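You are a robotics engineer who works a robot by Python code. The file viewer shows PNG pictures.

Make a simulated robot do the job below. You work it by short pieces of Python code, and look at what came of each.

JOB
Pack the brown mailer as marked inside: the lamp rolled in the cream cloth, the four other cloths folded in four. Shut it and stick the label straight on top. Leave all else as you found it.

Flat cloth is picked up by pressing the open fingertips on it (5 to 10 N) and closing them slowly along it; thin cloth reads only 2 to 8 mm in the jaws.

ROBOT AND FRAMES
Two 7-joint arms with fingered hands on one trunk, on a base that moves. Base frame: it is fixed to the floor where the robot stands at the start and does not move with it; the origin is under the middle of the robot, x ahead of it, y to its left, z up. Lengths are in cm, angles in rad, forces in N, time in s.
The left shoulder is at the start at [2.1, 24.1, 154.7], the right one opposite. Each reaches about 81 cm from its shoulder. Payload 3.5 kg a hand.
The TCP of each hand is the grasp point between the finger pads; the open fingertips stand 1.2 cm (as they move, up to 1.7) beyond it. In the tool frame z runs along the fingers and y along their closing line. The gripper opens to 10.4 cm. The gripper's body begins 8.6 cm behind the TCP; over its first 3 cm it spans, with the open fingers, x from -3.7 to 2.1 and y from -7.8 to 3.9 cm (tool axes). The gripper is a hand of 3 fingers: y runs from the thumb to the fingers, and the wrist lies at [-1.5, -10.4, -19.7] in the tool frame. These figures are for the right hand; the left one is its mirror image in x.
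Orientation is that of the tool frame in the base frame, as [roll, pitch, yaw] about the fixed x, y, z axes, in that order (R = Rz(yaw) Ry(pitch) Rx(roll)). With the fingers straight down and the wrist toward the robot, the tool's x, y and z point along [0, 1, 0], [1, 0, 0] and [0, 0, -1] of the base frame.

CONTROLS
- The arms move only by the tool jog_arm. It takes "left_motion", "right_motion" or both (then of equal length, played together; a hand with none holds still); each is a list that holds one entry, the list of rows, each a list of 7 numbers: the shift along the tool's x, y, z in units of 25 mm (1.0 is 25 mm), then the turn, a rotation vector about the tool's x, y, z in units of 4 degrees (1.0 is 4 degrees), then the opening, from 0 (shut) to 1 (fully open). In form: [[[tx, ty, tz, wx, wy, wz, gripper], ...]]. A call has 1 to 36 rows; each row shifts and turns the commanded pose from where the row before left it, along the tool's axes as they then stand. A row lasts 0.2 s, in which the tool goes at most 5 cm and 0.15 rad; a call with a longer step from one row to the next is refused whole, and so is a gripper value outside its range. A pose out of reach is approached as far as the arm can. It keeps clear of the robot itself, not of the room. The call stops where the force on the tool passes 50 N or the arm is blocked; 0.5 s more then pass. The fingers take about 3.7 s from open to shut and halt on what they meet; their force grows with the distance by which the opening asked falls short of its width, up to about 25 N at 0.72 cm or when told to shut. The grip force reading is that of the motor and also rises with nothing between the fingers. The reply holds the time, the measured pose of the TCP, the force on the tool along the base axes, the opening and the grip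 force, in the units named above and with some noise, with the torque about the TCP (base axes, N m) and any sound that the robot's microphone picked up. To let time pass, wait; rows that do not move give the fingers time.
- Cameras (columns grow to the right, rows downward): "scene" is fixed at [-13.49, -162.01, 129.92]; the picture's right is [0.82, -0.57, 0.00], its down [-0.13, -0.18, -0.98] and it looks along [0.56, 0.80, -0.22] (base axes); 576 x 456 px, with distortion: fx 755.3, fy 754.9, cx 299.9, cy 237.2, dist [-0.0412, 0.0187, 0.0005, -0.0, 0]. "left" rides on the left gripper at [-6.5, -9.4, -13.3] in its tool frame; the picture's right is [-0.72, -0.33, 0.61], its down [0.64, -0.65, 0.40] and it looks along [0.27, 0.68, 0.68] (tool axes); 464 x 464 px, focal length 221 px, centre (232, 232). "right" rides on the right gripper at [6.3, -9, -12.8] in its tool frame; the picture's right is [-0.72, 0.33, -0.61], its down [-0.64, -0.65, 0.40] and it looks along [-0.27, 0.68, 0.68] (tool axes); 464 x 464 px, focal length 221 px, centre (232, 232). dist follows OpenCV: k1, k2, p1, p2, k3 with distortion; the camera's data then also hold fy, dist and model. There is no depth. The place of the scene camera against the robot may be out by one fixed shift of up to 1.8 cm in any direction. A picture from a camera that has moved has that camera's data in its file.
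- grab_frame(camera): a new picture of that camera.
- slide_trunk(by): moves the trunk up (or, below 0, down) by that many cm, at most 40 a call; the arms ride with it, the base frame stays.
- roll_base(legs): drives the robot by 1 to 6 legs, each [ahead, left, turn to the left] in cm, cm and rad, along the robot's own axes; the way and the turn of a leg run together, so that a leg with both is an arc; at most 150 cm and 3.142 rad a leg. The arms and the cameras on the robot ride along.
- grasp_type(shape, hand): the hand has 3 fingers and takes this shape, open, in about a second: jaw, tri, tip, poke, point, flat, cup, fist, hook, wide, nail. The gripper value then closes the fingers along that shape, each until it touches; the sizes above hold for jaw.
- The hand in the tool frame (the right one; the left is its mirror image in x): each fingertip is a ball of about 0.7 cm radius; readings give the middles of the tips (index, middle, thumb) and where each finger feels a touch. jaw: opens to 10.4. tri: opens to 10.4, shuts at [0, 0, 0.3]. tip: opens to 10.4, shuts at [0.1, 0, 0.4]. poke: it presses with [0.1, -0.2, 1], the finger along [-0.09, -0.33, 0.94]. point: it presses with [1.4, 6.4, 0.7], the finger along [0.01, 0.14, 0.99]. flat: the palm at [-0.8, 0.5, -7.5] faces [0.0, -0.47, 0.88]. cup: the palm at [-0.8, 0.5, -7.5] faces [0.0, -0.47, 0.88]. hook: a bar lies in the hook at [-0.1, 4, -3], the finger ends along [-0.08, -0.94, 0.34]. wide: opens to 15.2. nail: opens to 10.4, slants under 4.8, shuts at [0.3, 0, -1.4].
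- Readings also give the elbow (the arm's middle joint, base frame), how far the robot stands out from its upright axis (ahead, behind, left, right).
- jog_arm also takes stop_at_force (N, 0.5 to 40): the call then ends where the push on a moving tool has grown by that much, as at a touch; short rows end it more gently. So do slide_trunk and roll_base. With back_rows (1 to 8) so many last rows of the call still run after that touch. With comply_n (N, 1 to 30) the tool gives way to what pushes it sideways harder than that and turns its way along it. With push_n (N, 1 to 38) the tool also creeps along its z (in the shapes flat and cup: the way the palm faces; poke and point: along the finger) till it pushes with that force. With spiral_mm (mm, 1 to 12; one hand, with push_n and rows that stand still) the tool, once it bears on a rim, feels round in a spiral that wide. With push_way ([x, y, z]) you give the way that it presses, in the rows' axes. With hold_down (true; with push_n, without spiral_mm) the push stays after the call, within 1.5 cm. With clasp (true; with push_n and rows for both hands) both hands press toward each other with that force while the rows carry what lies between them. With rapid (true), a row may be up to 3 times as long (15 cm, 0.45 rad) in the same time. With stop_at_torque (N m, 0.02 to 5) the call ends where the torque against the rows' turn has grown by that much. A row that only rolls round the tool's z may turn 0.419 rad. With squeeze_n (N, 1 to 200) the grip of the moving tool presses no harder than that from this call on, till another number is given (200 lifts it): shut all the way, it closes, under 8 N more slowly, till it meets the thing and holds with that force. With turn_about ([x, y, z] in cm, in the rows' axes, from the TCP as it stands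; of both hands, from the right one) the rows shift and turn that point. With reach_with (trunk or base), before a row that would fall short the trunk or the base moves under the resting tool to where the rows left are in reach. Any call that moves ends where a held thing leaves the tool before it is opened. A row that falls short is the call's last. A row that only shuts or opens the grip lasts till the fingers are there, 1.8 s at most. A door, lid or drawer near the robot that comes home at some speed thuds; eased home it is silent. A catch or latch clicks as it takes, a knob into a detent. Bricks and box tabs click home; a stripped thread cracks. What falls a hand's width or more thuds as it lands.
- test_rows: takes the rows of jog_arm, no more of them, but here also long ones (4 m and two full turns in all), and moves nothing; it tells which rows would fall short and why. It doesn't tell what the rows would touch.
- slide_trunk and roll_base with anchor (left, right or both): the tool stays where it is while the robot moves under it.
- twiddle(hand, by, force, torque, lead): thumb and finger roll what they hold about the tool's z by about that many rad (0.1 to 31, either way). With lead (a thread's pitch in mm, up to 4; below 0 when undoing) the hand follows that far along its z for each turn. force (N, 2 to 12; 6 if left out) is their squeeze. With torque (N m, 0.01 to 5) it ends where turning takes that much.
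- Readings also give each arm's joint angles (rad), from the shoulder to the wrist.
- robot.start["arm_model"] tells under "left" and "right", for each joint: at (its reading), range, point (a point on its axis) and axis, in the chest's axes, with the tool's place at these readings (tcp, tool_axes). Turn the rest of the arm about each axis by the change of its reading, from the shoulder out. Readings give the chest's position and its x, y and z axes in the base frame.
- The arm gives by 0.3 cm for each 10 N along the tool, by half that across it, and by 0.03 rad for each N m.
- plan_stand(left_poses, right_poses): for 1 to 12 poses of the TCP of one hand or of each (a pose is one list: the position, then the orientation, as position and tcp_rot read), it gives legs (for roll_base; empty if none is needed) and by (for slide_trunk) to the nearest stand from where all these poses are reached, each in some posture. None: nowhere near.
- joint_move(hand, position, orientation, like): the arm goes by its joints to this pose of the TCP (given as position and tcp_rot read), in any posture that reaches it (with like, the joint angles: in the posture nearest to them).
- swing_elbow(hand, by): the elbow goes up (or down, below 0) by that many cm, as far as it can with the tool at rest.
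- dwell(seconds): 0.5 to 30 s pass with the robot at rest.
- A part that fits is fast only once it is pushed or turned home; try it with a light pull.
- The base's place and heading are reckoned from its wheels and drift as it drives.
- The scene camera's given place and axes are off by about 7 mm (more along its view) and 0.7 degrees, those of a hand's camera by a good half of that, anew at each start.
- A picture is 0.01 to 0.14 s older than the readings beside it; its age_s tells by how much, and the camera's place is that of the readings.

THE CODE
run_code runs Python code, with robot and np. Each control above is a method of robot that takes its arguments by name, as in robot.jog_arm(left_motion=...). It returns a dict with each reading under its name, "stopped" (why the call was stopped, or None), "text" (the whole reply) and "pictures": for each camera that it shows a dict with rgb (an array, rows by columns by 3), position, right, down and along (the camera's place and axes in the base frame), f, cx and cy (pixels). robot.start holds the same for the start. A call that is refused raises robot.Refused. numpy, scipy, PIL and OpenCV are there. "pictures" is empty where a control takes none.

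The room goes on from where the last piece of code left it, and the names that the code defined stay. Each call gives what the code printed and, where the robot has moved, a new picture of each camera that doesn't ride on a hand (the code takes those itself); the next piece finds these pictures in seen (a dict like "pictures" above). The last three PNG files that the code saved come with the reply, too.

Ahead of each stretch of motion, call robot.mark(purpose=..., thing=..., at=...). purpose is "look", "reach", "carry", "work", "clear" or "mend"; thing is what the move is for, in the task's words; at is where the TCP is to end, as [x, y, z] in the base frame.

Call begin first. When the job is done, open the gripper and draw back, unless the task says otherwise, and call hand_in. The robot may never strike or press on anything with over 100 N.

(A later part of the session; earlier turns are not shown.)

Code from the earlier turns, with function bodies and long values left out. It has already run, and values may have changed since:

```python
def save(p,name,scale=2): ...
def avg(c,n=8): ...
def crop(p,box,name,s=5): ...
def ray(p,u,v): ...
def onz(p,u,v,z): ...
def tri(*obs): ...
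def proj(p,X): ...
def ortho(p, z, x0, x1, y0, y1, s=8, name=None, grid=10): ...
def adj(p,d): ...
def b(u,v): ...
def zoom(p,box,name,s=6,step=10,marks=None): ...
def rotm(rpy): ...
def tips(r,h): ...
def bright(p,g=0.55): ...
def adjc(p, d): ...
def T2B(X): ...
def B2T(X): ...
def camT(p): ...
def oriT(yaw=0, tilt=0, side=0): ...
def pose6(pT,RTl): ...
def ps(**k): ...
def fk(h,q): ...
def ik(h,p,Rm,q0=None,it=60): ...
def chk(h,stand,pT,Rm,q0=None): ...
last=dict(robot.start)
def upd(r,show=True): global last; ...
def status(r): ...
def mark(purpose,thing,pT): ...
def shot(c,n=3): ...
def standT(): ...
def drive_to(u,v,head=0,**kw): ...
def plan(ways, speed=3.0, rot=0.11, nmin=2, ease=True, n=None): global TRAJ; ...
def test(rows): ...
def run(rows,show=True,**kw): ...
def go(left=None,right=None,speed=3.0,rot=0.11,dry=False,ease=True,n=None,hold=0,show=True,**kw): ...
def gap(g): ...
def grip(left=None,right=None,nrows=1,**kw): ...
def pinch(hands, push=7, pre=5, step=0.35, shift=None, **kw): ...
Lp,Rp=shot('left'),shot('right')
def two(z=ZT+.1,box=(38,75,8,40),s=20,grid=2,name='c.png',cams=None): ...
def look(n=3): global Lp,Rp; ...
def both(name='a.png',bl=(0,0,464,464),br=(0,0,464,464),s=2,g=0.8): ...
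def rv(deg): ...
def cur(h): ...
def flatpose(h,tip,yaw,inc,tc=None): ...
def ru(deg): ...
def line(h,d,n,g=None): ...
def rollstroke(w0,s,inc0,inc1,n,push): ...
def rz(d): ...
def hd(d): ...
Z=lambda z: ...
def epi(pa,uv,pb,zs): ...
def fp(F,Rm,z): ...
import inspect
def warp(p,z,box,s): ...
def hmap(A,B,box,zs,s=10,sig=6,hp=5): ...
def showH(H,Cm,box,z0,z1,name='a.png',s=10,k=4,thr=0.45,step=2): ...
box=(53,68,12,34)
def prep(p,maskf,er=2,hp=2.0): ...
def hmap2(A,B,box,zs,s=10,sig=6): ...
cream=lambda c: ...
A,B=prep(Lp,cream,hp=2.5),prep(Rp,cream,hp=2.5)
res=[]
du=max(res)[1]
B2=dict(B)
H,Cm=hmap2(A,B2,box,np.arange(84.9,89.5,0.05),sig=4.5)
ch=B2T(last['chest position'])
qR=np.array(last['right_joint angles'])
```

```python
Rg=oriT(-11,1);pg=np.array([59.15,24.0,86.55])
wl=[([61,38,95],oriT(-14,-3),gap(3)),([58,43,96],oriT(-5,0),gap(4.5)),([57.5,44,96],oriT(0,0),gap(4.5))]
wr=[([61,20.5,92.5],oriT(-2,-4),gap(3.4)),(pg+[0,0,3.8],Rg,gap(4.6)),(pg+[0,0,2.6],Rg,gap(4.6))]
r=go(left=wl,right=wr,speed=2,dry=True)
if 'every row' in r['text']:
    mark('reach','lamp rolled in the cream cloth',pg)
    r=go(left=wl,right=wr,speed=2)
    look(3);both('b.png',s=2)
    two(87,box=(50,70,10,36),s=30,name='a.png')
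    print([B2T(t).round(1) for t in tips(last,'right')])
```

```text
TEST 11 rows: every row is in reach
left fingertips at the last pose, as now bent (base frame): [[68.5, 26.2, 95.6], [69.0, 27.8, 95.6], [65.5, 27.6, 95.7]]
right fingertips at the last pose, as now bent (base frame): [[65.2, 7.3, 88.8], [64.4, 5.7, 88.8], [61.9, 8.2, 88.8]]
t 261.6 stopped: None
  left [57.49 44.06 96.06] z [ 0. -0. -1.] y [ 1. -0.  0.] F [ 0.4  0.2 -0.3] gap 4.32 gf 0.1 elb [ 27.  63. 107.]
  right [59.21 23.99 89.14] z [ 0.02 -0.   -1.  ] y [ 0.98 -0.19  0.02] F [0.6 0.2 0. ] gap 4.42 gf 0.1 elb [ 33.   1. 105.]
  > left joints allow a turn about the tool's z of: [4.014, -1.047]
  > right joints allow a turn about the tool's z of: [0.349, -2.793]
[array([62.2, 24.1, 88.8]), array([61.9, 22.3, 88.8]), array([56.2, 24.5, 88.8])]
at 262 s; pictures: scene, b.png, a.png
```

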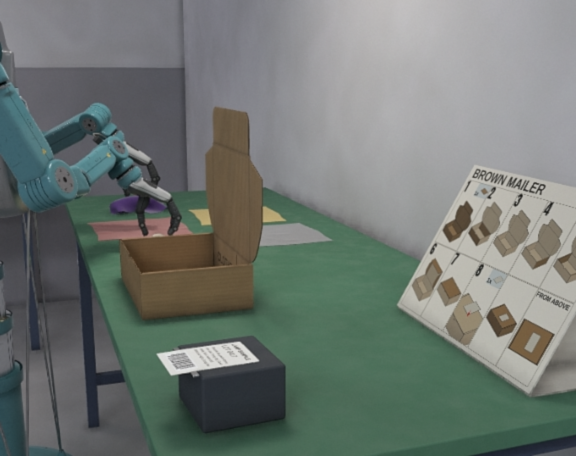

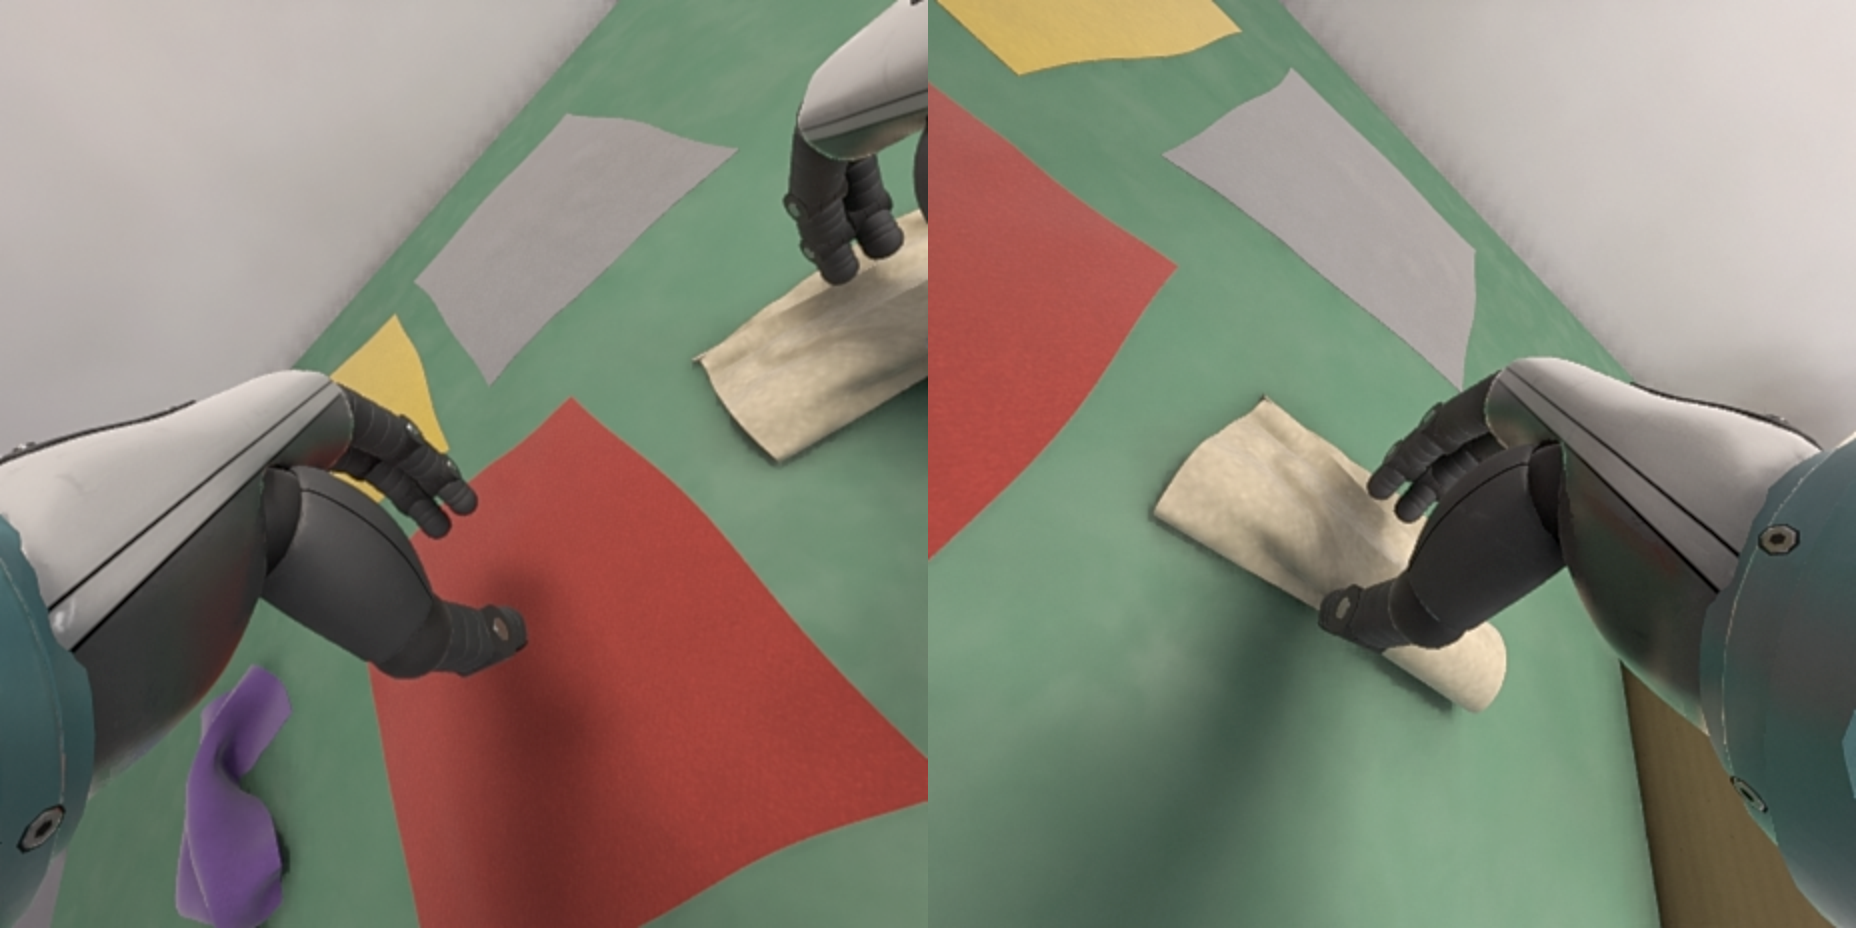

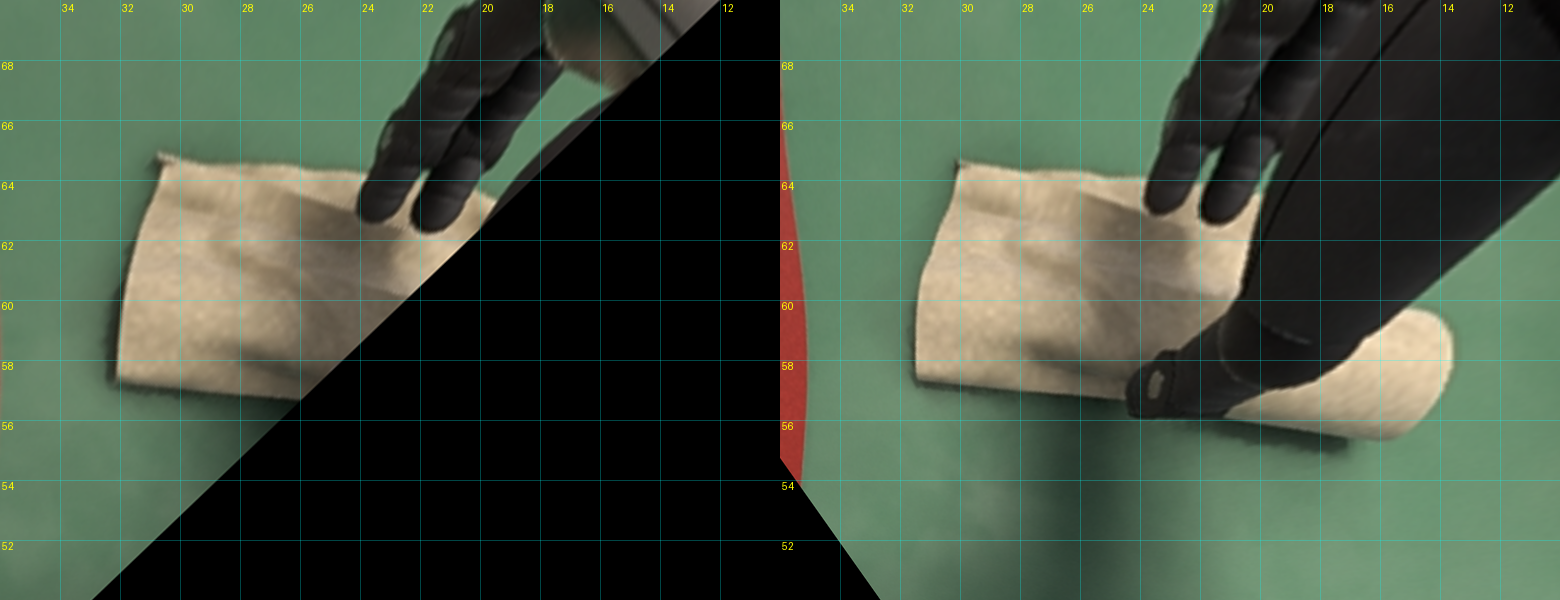

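```python
pg=np.array([59.0,24.1,86.55])
r=go(right=[(pg+[0,0,1.6],Rg,gap(5.0)),(pg,Rg,gap(5.0))],speed=0.8,stop_at_force=6)
mark('work','lamp rolled in the cream cloth',pg)
n=12;rows={'right':[[0,0,0,0,0,0,gap(5.0)*(1-(i+1)/n)] for i in range(n)]+[[0,0,0,0,0,0,0]]*2}
r=run(rows,squeeze_n=9)
look(3);both('b.png',(300,100,464,264),(80,170,320,400),s=4)
```

```text
t 263.4 stopped: None
  left [57.49 44.   96.04] z [ 0. -0. -1.] y [ 1. -0.  0.] F [ 0.2 -0.  -0.3] gap 4.32 gf 0.1 elb [ 27.  63. 107.]
  right [59.02 24.13 86.61] z [ 0.02 -0.   -1.  ] y [ 0.98 -0.19  0.02] F [0.3 0.3 0.5] gap 4.91 gf 0.0 elb [ 33.   1. 105.]
  > right joints allow a turn about the tool's z of: [0.349, -2.793]
t 267.4 stopped: None
  left [57.5  43.99 96.04] z [ 0. -0. -1.] y [ 1. -0.  0.] F [ 0.3 -0.  -0.1] gap 4.32 gf 0.1 elb [ 27.  63. 107.]
  right [59.02 24.13 86.6 ] z [ 0.02 -0.   -1.  ] y [ 0.98 -0.19  0.02] F [ 0.6  0.1 -0.4] gap 2.27 gf 9.3 elb [ 33.   1. 105.]
  > left_mean force: [0.23, -0.09, -0.2]
  > right_mean force: [0.47, 0.0, -0.16]
  > right joints allow a turn about the tool's z of: [0.349, -2.793]
at 267 s; pictures: scene, b.png
```

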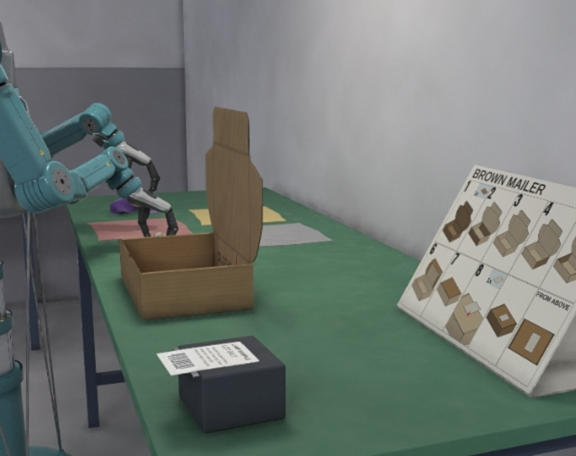

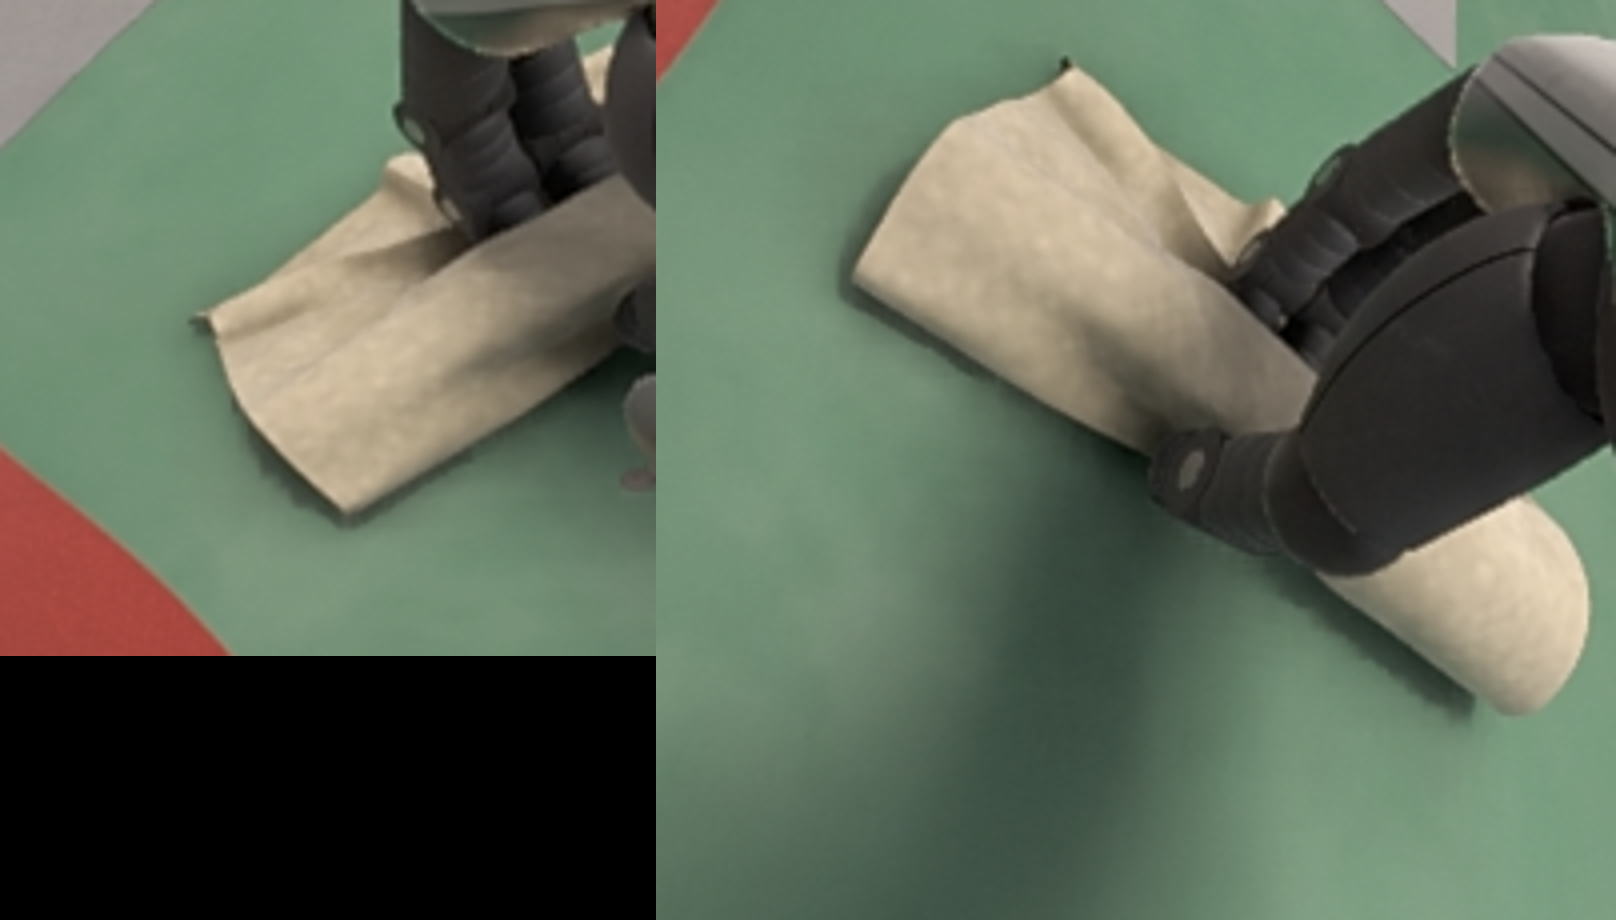

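```python
mark('carry','lamp rolled in the cream cloth',[57.2,-26,87.3])
r=go(right=[([59,24.1,89],Rg,0),([58.3,23,93.5],oriT(-5,-6),0)],speed=0.9)
look(3);both('b.png',(280,20,464,230),(80,170,320,400),s=4)
```

```text
t 269.7 stopped: None
  left [57.49 44.   96.04] z [ 0. -0. -1.] y [ 1. -0.  0.] F [ 0.5  0.  -0.1] gap 4.32 gf 0.0 elb [ 27.  63. 107.]
  right [58.27 22.95 93.47] z [-0.11  0.01 -0.99] y [ 0.99 -0.09 -0.11] F [ 0.5 -0.3 -0.7] gap 2.09 gf 8.7 elb [ 35.   0. 106.]
  > right joints allow a turn about the tool's z of: [0.524, -2.793]
at 271 s; pictures: scene, b.png
```

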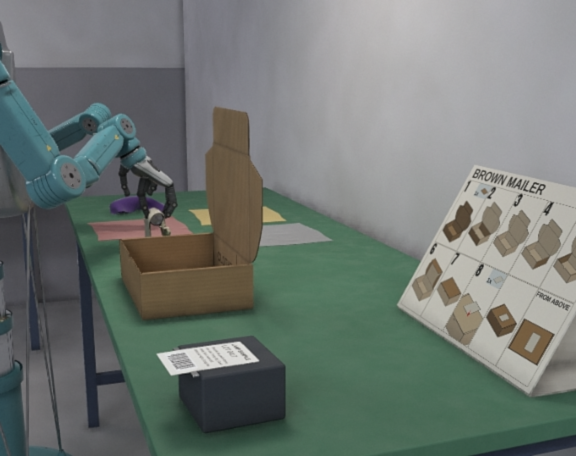

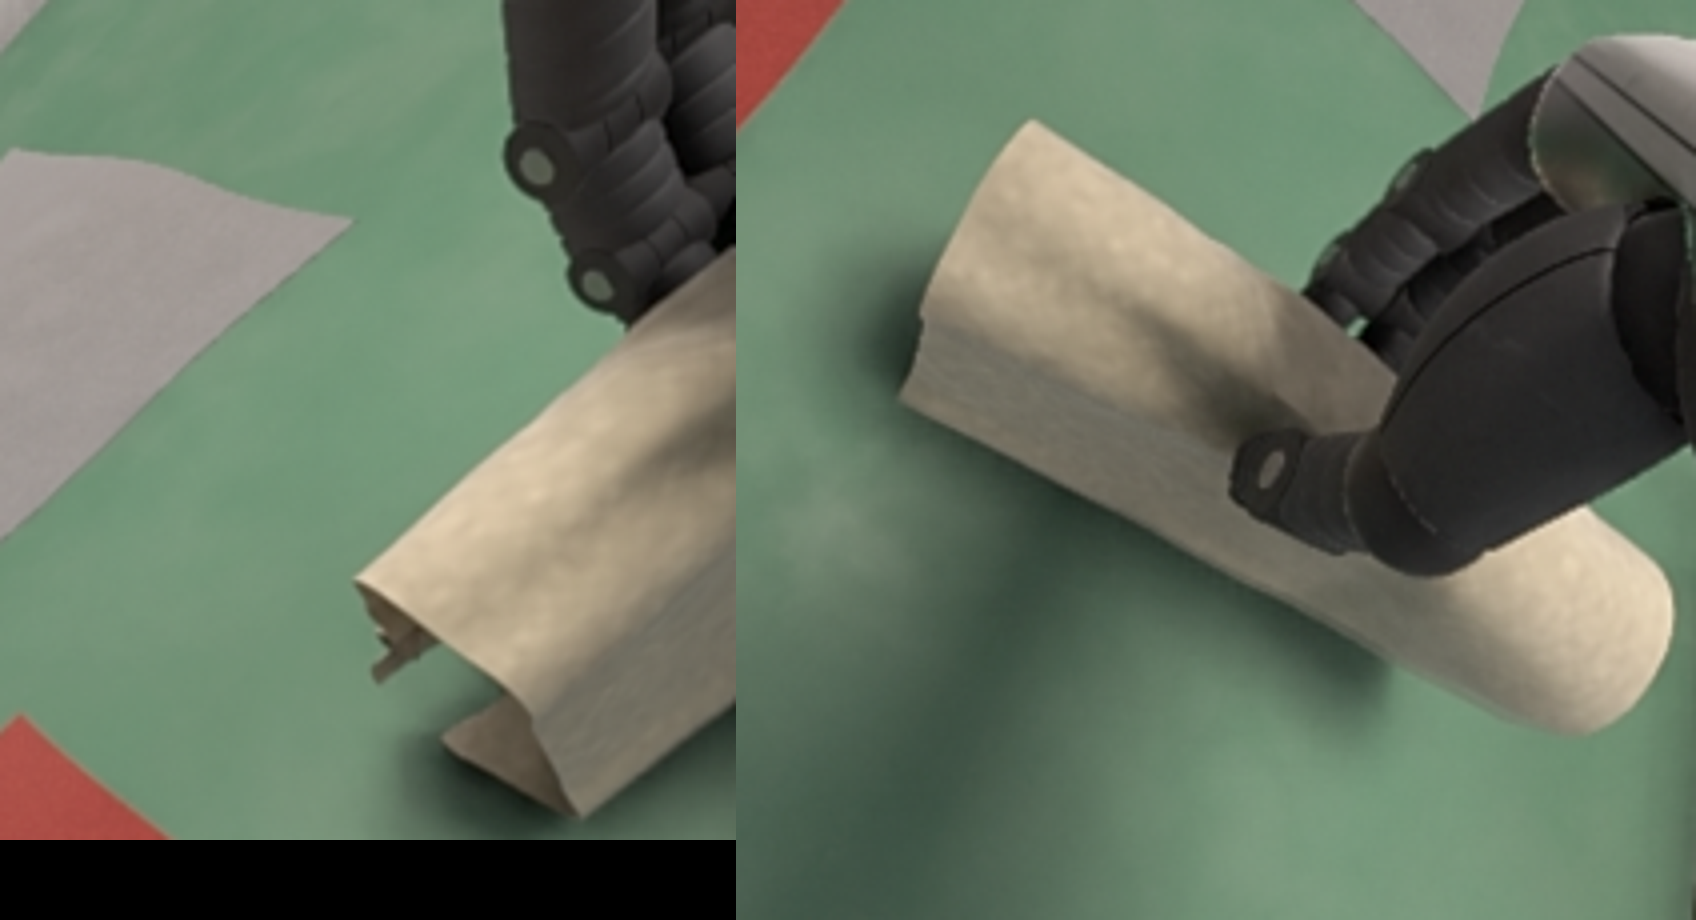

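```python
S=shot('scene',12)
zoom(bright(S,0.8),(130,195,190,245),'s.png',s=18,step=10)
look(6)
zoom(bright(Lp,0.7),(350,120,464,240),'l.png',s=8,step=10)
zoom(bright(Rp,0.7),(100,185,330,370),'r.png',s=5,step=10)
for z in (85,88,90,93.5): print(z,proj(S,[[58.3,15,z],[58.3,31,z]]).round(1))
```

```text
85 [[160.7 254.3]
 [150.2 240.2]]
88 [[160.3 242. ]
 [149.8 228.8]]
90 [[160.1 233.8]
 [149.6 221.2]]
93.5 [[159.6 219.4]
 [149.1 207.8]]
at 271 s; pictures: s.png, l.png, r.png
```

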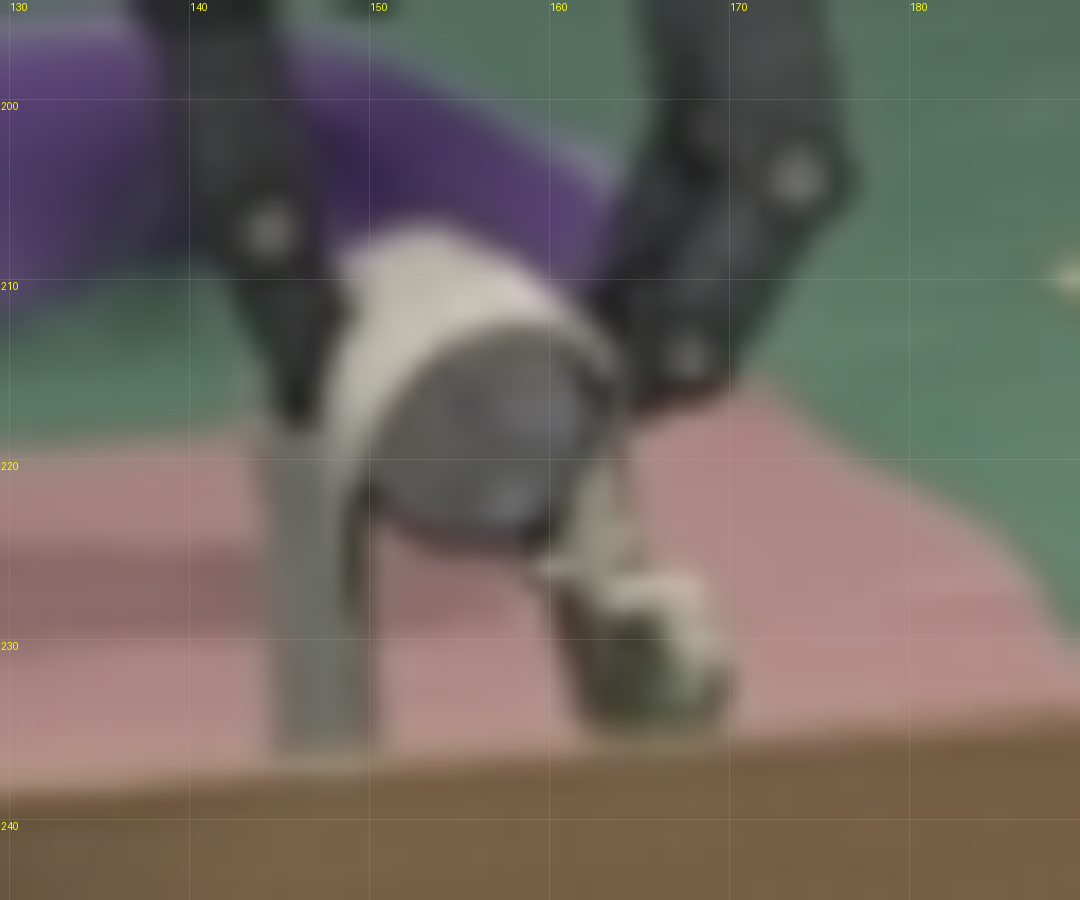

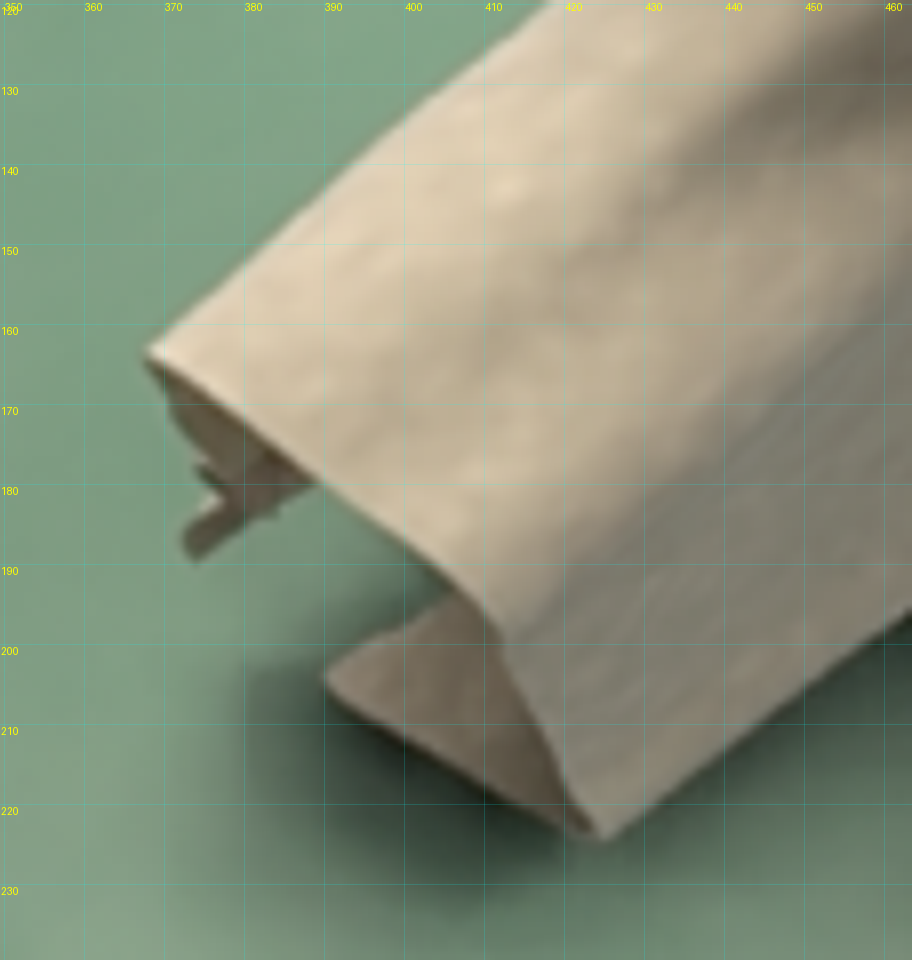

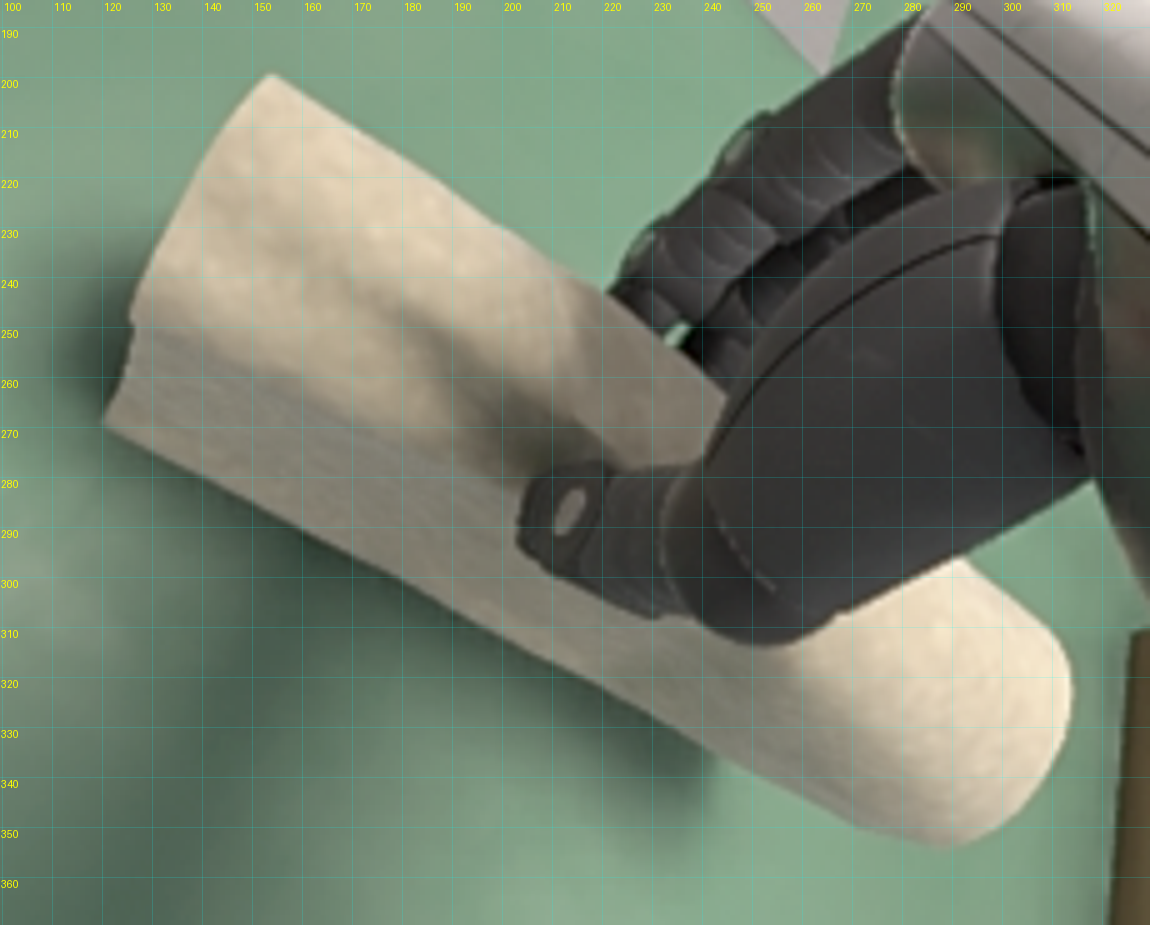

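```python
wr=[([64,22.5,95.5],oriT(0,18),0),([69.5,22.5,95.0],oriT(0,42),0),([66,22.5,91.8],oriT(0,47),0),([61.5,22.5,88.6],oriT(0,48),0),([60,22.5,88.0],oriT(0,48),0)]
r=go(right=wr,speed=1.3,rot=0.1,dry=True)
q=np.array(last['right_joint angles'])
for w in wr: q=chk('right',ch,w[0],w[1],q)
```

```text
TEST 21 rows: every row is in reach
right fingertips at the last pose, as now bent (base frame): [[65.4, 5.9, 89.1], [65.0, 4.4, 89.1], [63.0, 6.1, 86.7]]
right [64, 22.5, 95.5] err 0.0 0.00 margin 0.55 [ 0.39  0.15 -0.96  1.78 -0.39 -1.35  1.01] elbow [ 33.  -2. 105.]
right [69.5, 22.5, 95.0] err 0.0 0.00 margin 0.54 [ 0.37  0.14 -1.02  1.51 -0.95 -1.01  1.42] elbow [ 32.  -2. 105.]
right [66, 22.5, 91.8] err 0.0 0.00 margin 0.54 [ 0.26  0.14 -1.06  1.44 -1.23 -1.    1.64] elbow [ 29.  -2. 104.]
right [61.5, 22.5, 88.6] err 0.0 0.00 margin 0.55 [ 0.16  0.15 -1.11  1.41 -1.38 -1.05  1.77] elbow [ 26.  -2. 103.]
right [60, 22.5, 88.0] err 0.0 0.00 margin 0.55 [ 0.13  0.15 -1.12  1.41 -1.41 -1.07  1.79] elbow [ 25.  -2. 103.]
at 271 s; pictures: scene
```

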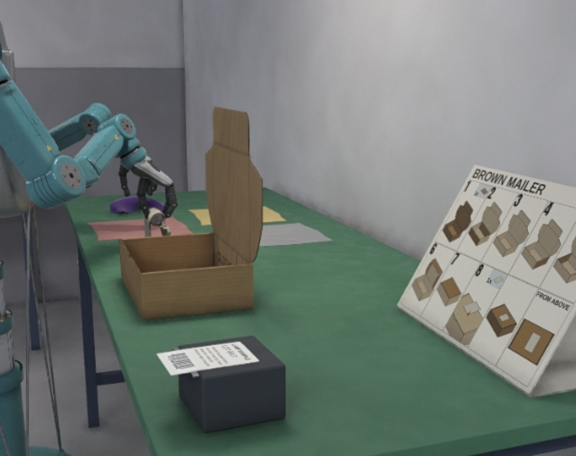

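```python
mark('mend','lamp rolled in the cream cloth',[60,22.5,87.5])
r=go(right=wr[:2],speed=1.5,rot=0.11)
S=shot('scene',6);zoom(bright(S,0.8),(140,170,230,250),'s.png',s=11,step=10)
look(3);both('b.png',(250,0,464,230),(60,150,340,400),s=3.5)
```

```text
t 273.2 stopped: None
  left [57.51 44.   96.05] z [ 0. -0. -1.] y [ 1. -0.  0.] F [0.4 0.1 0. ] gap 4.32 gf 0.1 elb [ 27.  63. 107.]
  right [69.5  22.58 95.  ] z [ 0.67 -0.   -0.74] y [ 0.74 -0.    0.67] F [-0.4  0.3 -0.4] gap 2.08 gf 9.6 elb [ 34.  -3. 105.]
  > right joints allow a turn about the tool's z of: [0.698, -2.094]
at 273 s; pictures: scene, s.png, b.png
```

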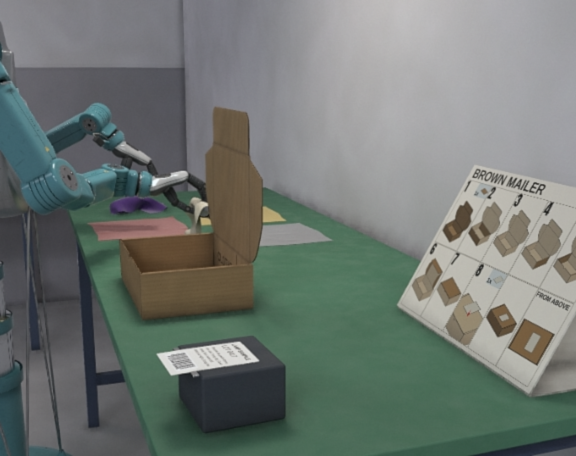

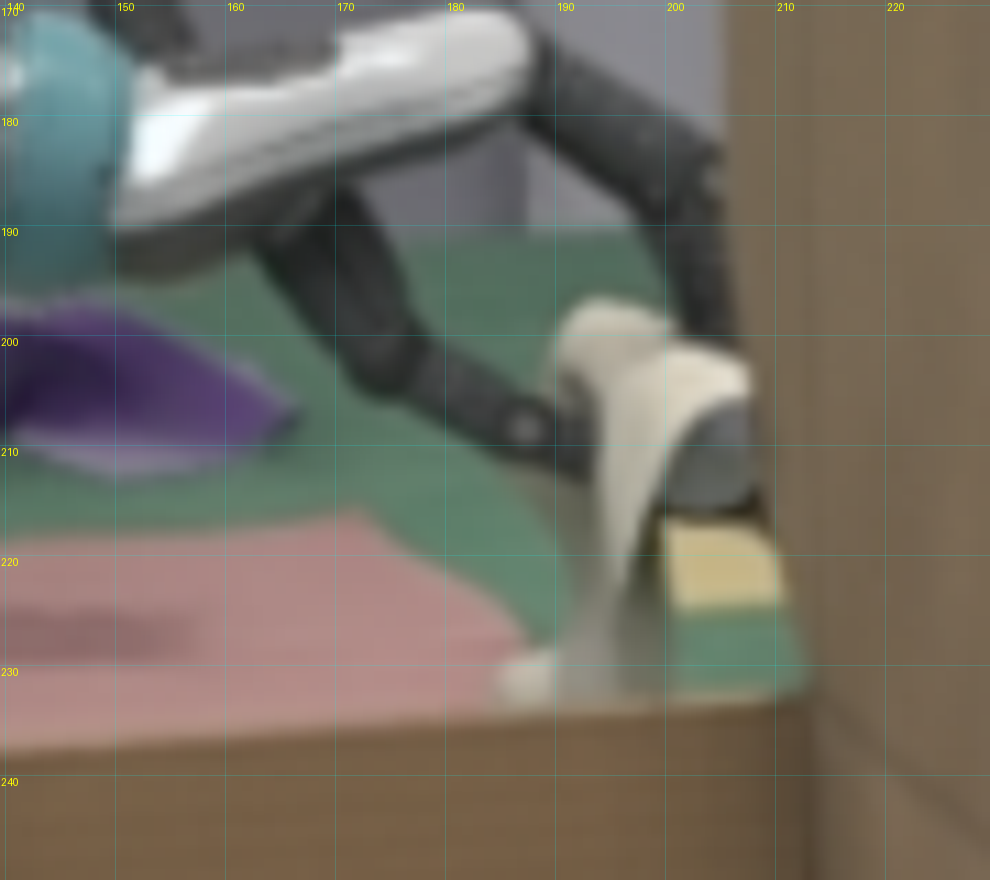

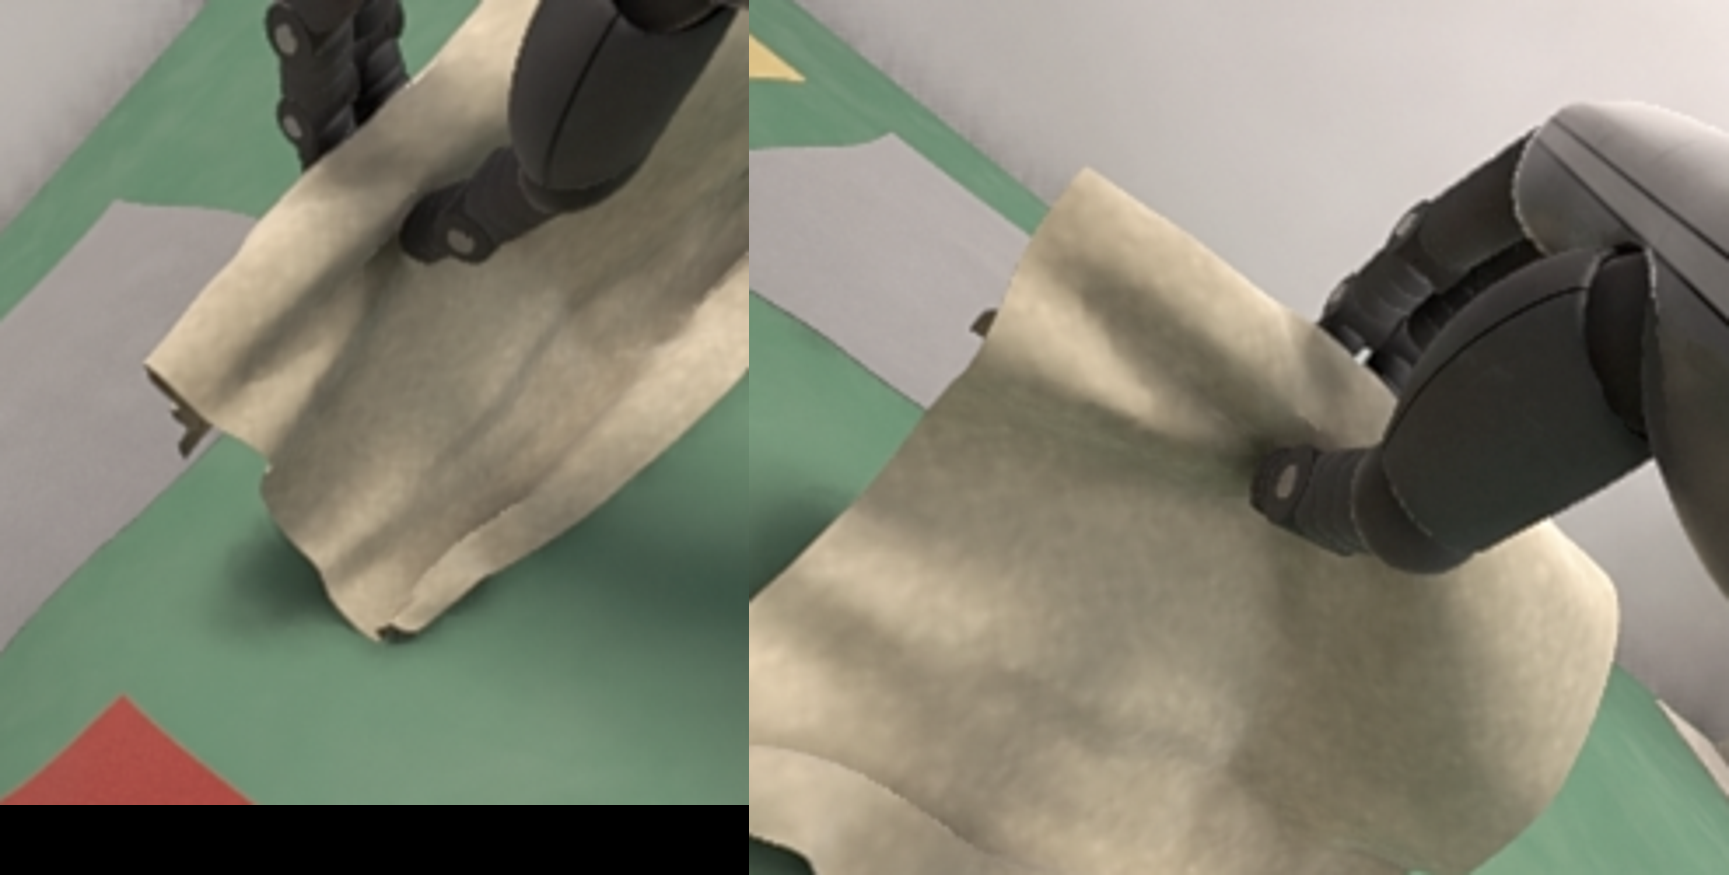

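```python
for nm,(x,y) in {'corner':(385,635),'edge mid':(490,578),'kink':(325,575),'kink2':(262,490),'top':(147,365),'edgeR':(748,368)}.items():
    px,py=250+x/3.5,y/3.5
    print(nm,[onz(Lp,px,py,z).round(1) for z in (85.2,86,88,90,92,96)])
print(Lp['position'],Rp['position'])
zoom(bright(Lp,0.7),(280,80,464,210),'l.png',s=7,step=10)
save(bright(Rp,0.8),'r.png')
```

```text
corner [array([64.7, 29.4, 85.2]), array([64.1, 29.7, 86. ]), array([62.8, 30.3, 88. ]), array([61.4, 31. , 90. ]), array([60.1, 31.6, 92. ]), array([57.4, 32.9, 96. ])]
edge mid [array([63.9, 26.3, 85.2]), array([63.4, 26.7, 86. ]), array([62.1, 27.6, 88. ]), array([60.8, 28.5, 90. ]), array([59.5, 29.4, 92. ]), array([56.9, 31.2, 96. ])]
kink [array([68.3, 28.9, 85.2]), array([67.7, 29.2, 86. ]), array([66. , 29.9, 88. ]), array([64.3, 30.6, 90. ]), array([62.7, 31.2, 92. ]), array([59.4, 32.6, 96. ])]
kink2 [array([73.9, 27.5, 85.2]), array([73. , 27.8, 86. ]), array([70.9, 28.6, 88. ]), array([68.8, 29.4, 90. ]), array([66.7, 30.2, 92. ]), array([62.5, 31.8, 96. ])]
top [array([86.5, 25.2, 85.2]), array([85.3, 25.6, 86. ]), array([82.1, 26.6, 88. ]), array([79. , 27.6, 90. ]), array([75.8, 28.6, 92. ]), array([69.5, 30.6, 96. ])]
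edgeR [array([64. , 18. , 85.2]), array([63.5, 18.6, 86. ]), array([62.2, 20.2, 88. ]), array([60.9, 21.8, 90. ]), array([59.6, 23.4, 92. ]), array([57. , 26.5, 96. ])]
[ 48.202  37.264 109.52 ] [53.112 28.837 98.755]
at 273 s; pictures: l.png, r.png
```

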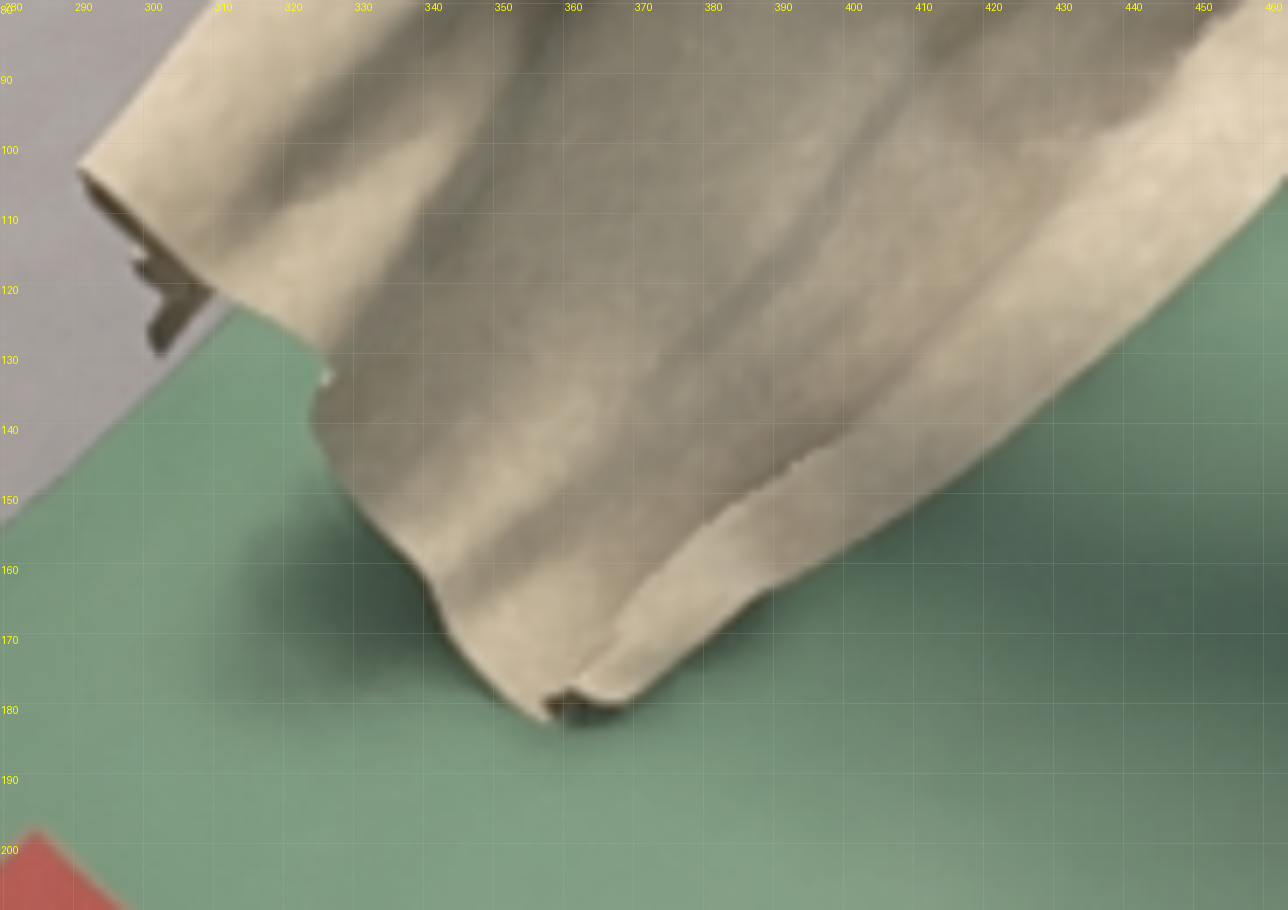

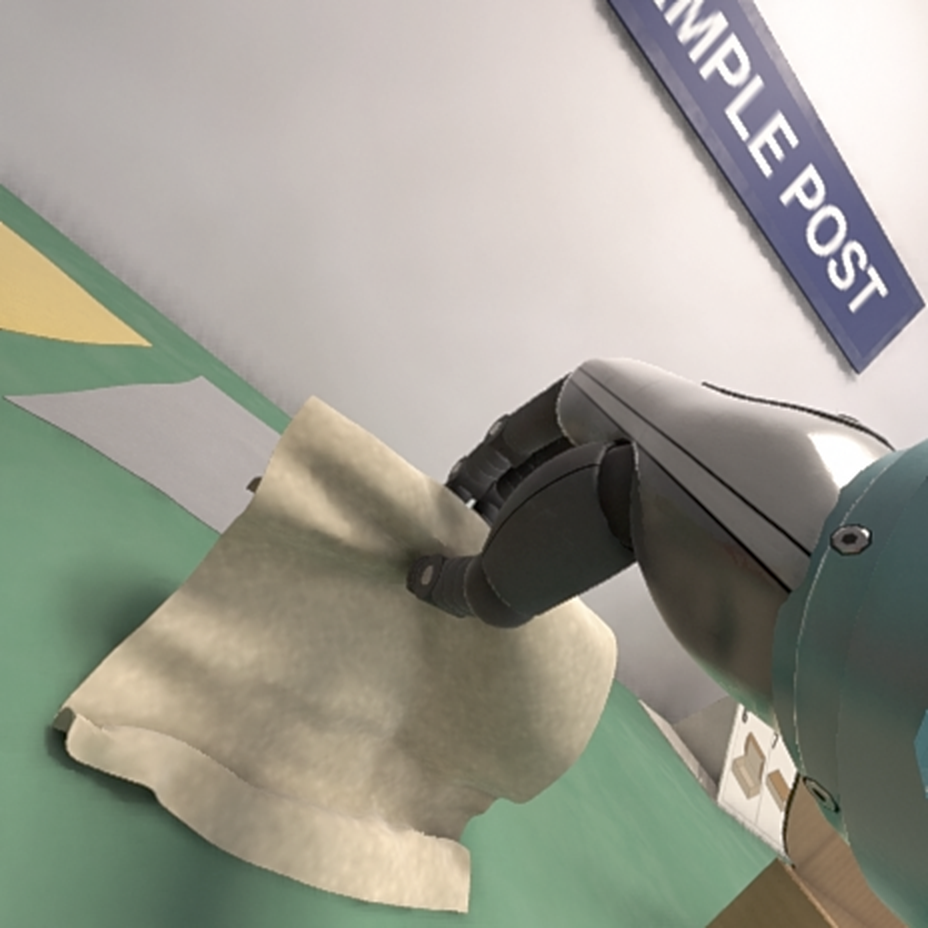

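```python
wr=[([72,22.5,98.3],oriT(0,44),0),([69.5,22.5,96.8],oriT(0,46),0),([63.5,22.5,91.8],oriT(0,48),0),([59.8,22.5,88.9],oriT(0,48),0)]
r=go(right=wr,speed=1.2,rot=0.1,dry=True)
if 'every row' in r['text']:
    r=go(right=wr,speed=1.2,rot=0.1)
    look(3);both('b.png',s=2)
```

```text
TEST 19 rows: every row is in reach
right fingertips at the last pose, as now bent (base frame): [[65.2, 5.8, 89.9], [64.8, 4.3, 89.9], [62.8, 6.0, 87.5]]
t 277.7 stopped: None
  left [57.49 44.   96.04] z [ 0. -0. -1.] y [ 1. -0.  0.] F [ 0.2 -0.4 -0.2] gap 4.32 gf 0.1 elb [ 27.  63. 107.]
  right [59.84 22.51 88.91] z [ 0.74  0.   -0.67] y [0.67 0.   0.74] F [-0.5  0.3 -0.3] gap 2.08 gf 9.0 elb [ 28.  -3. 103.]
  > right joints allow a turn about the tool's z of: [0.698, -5.411]
at 278 s; pictures: scene, b.png
```

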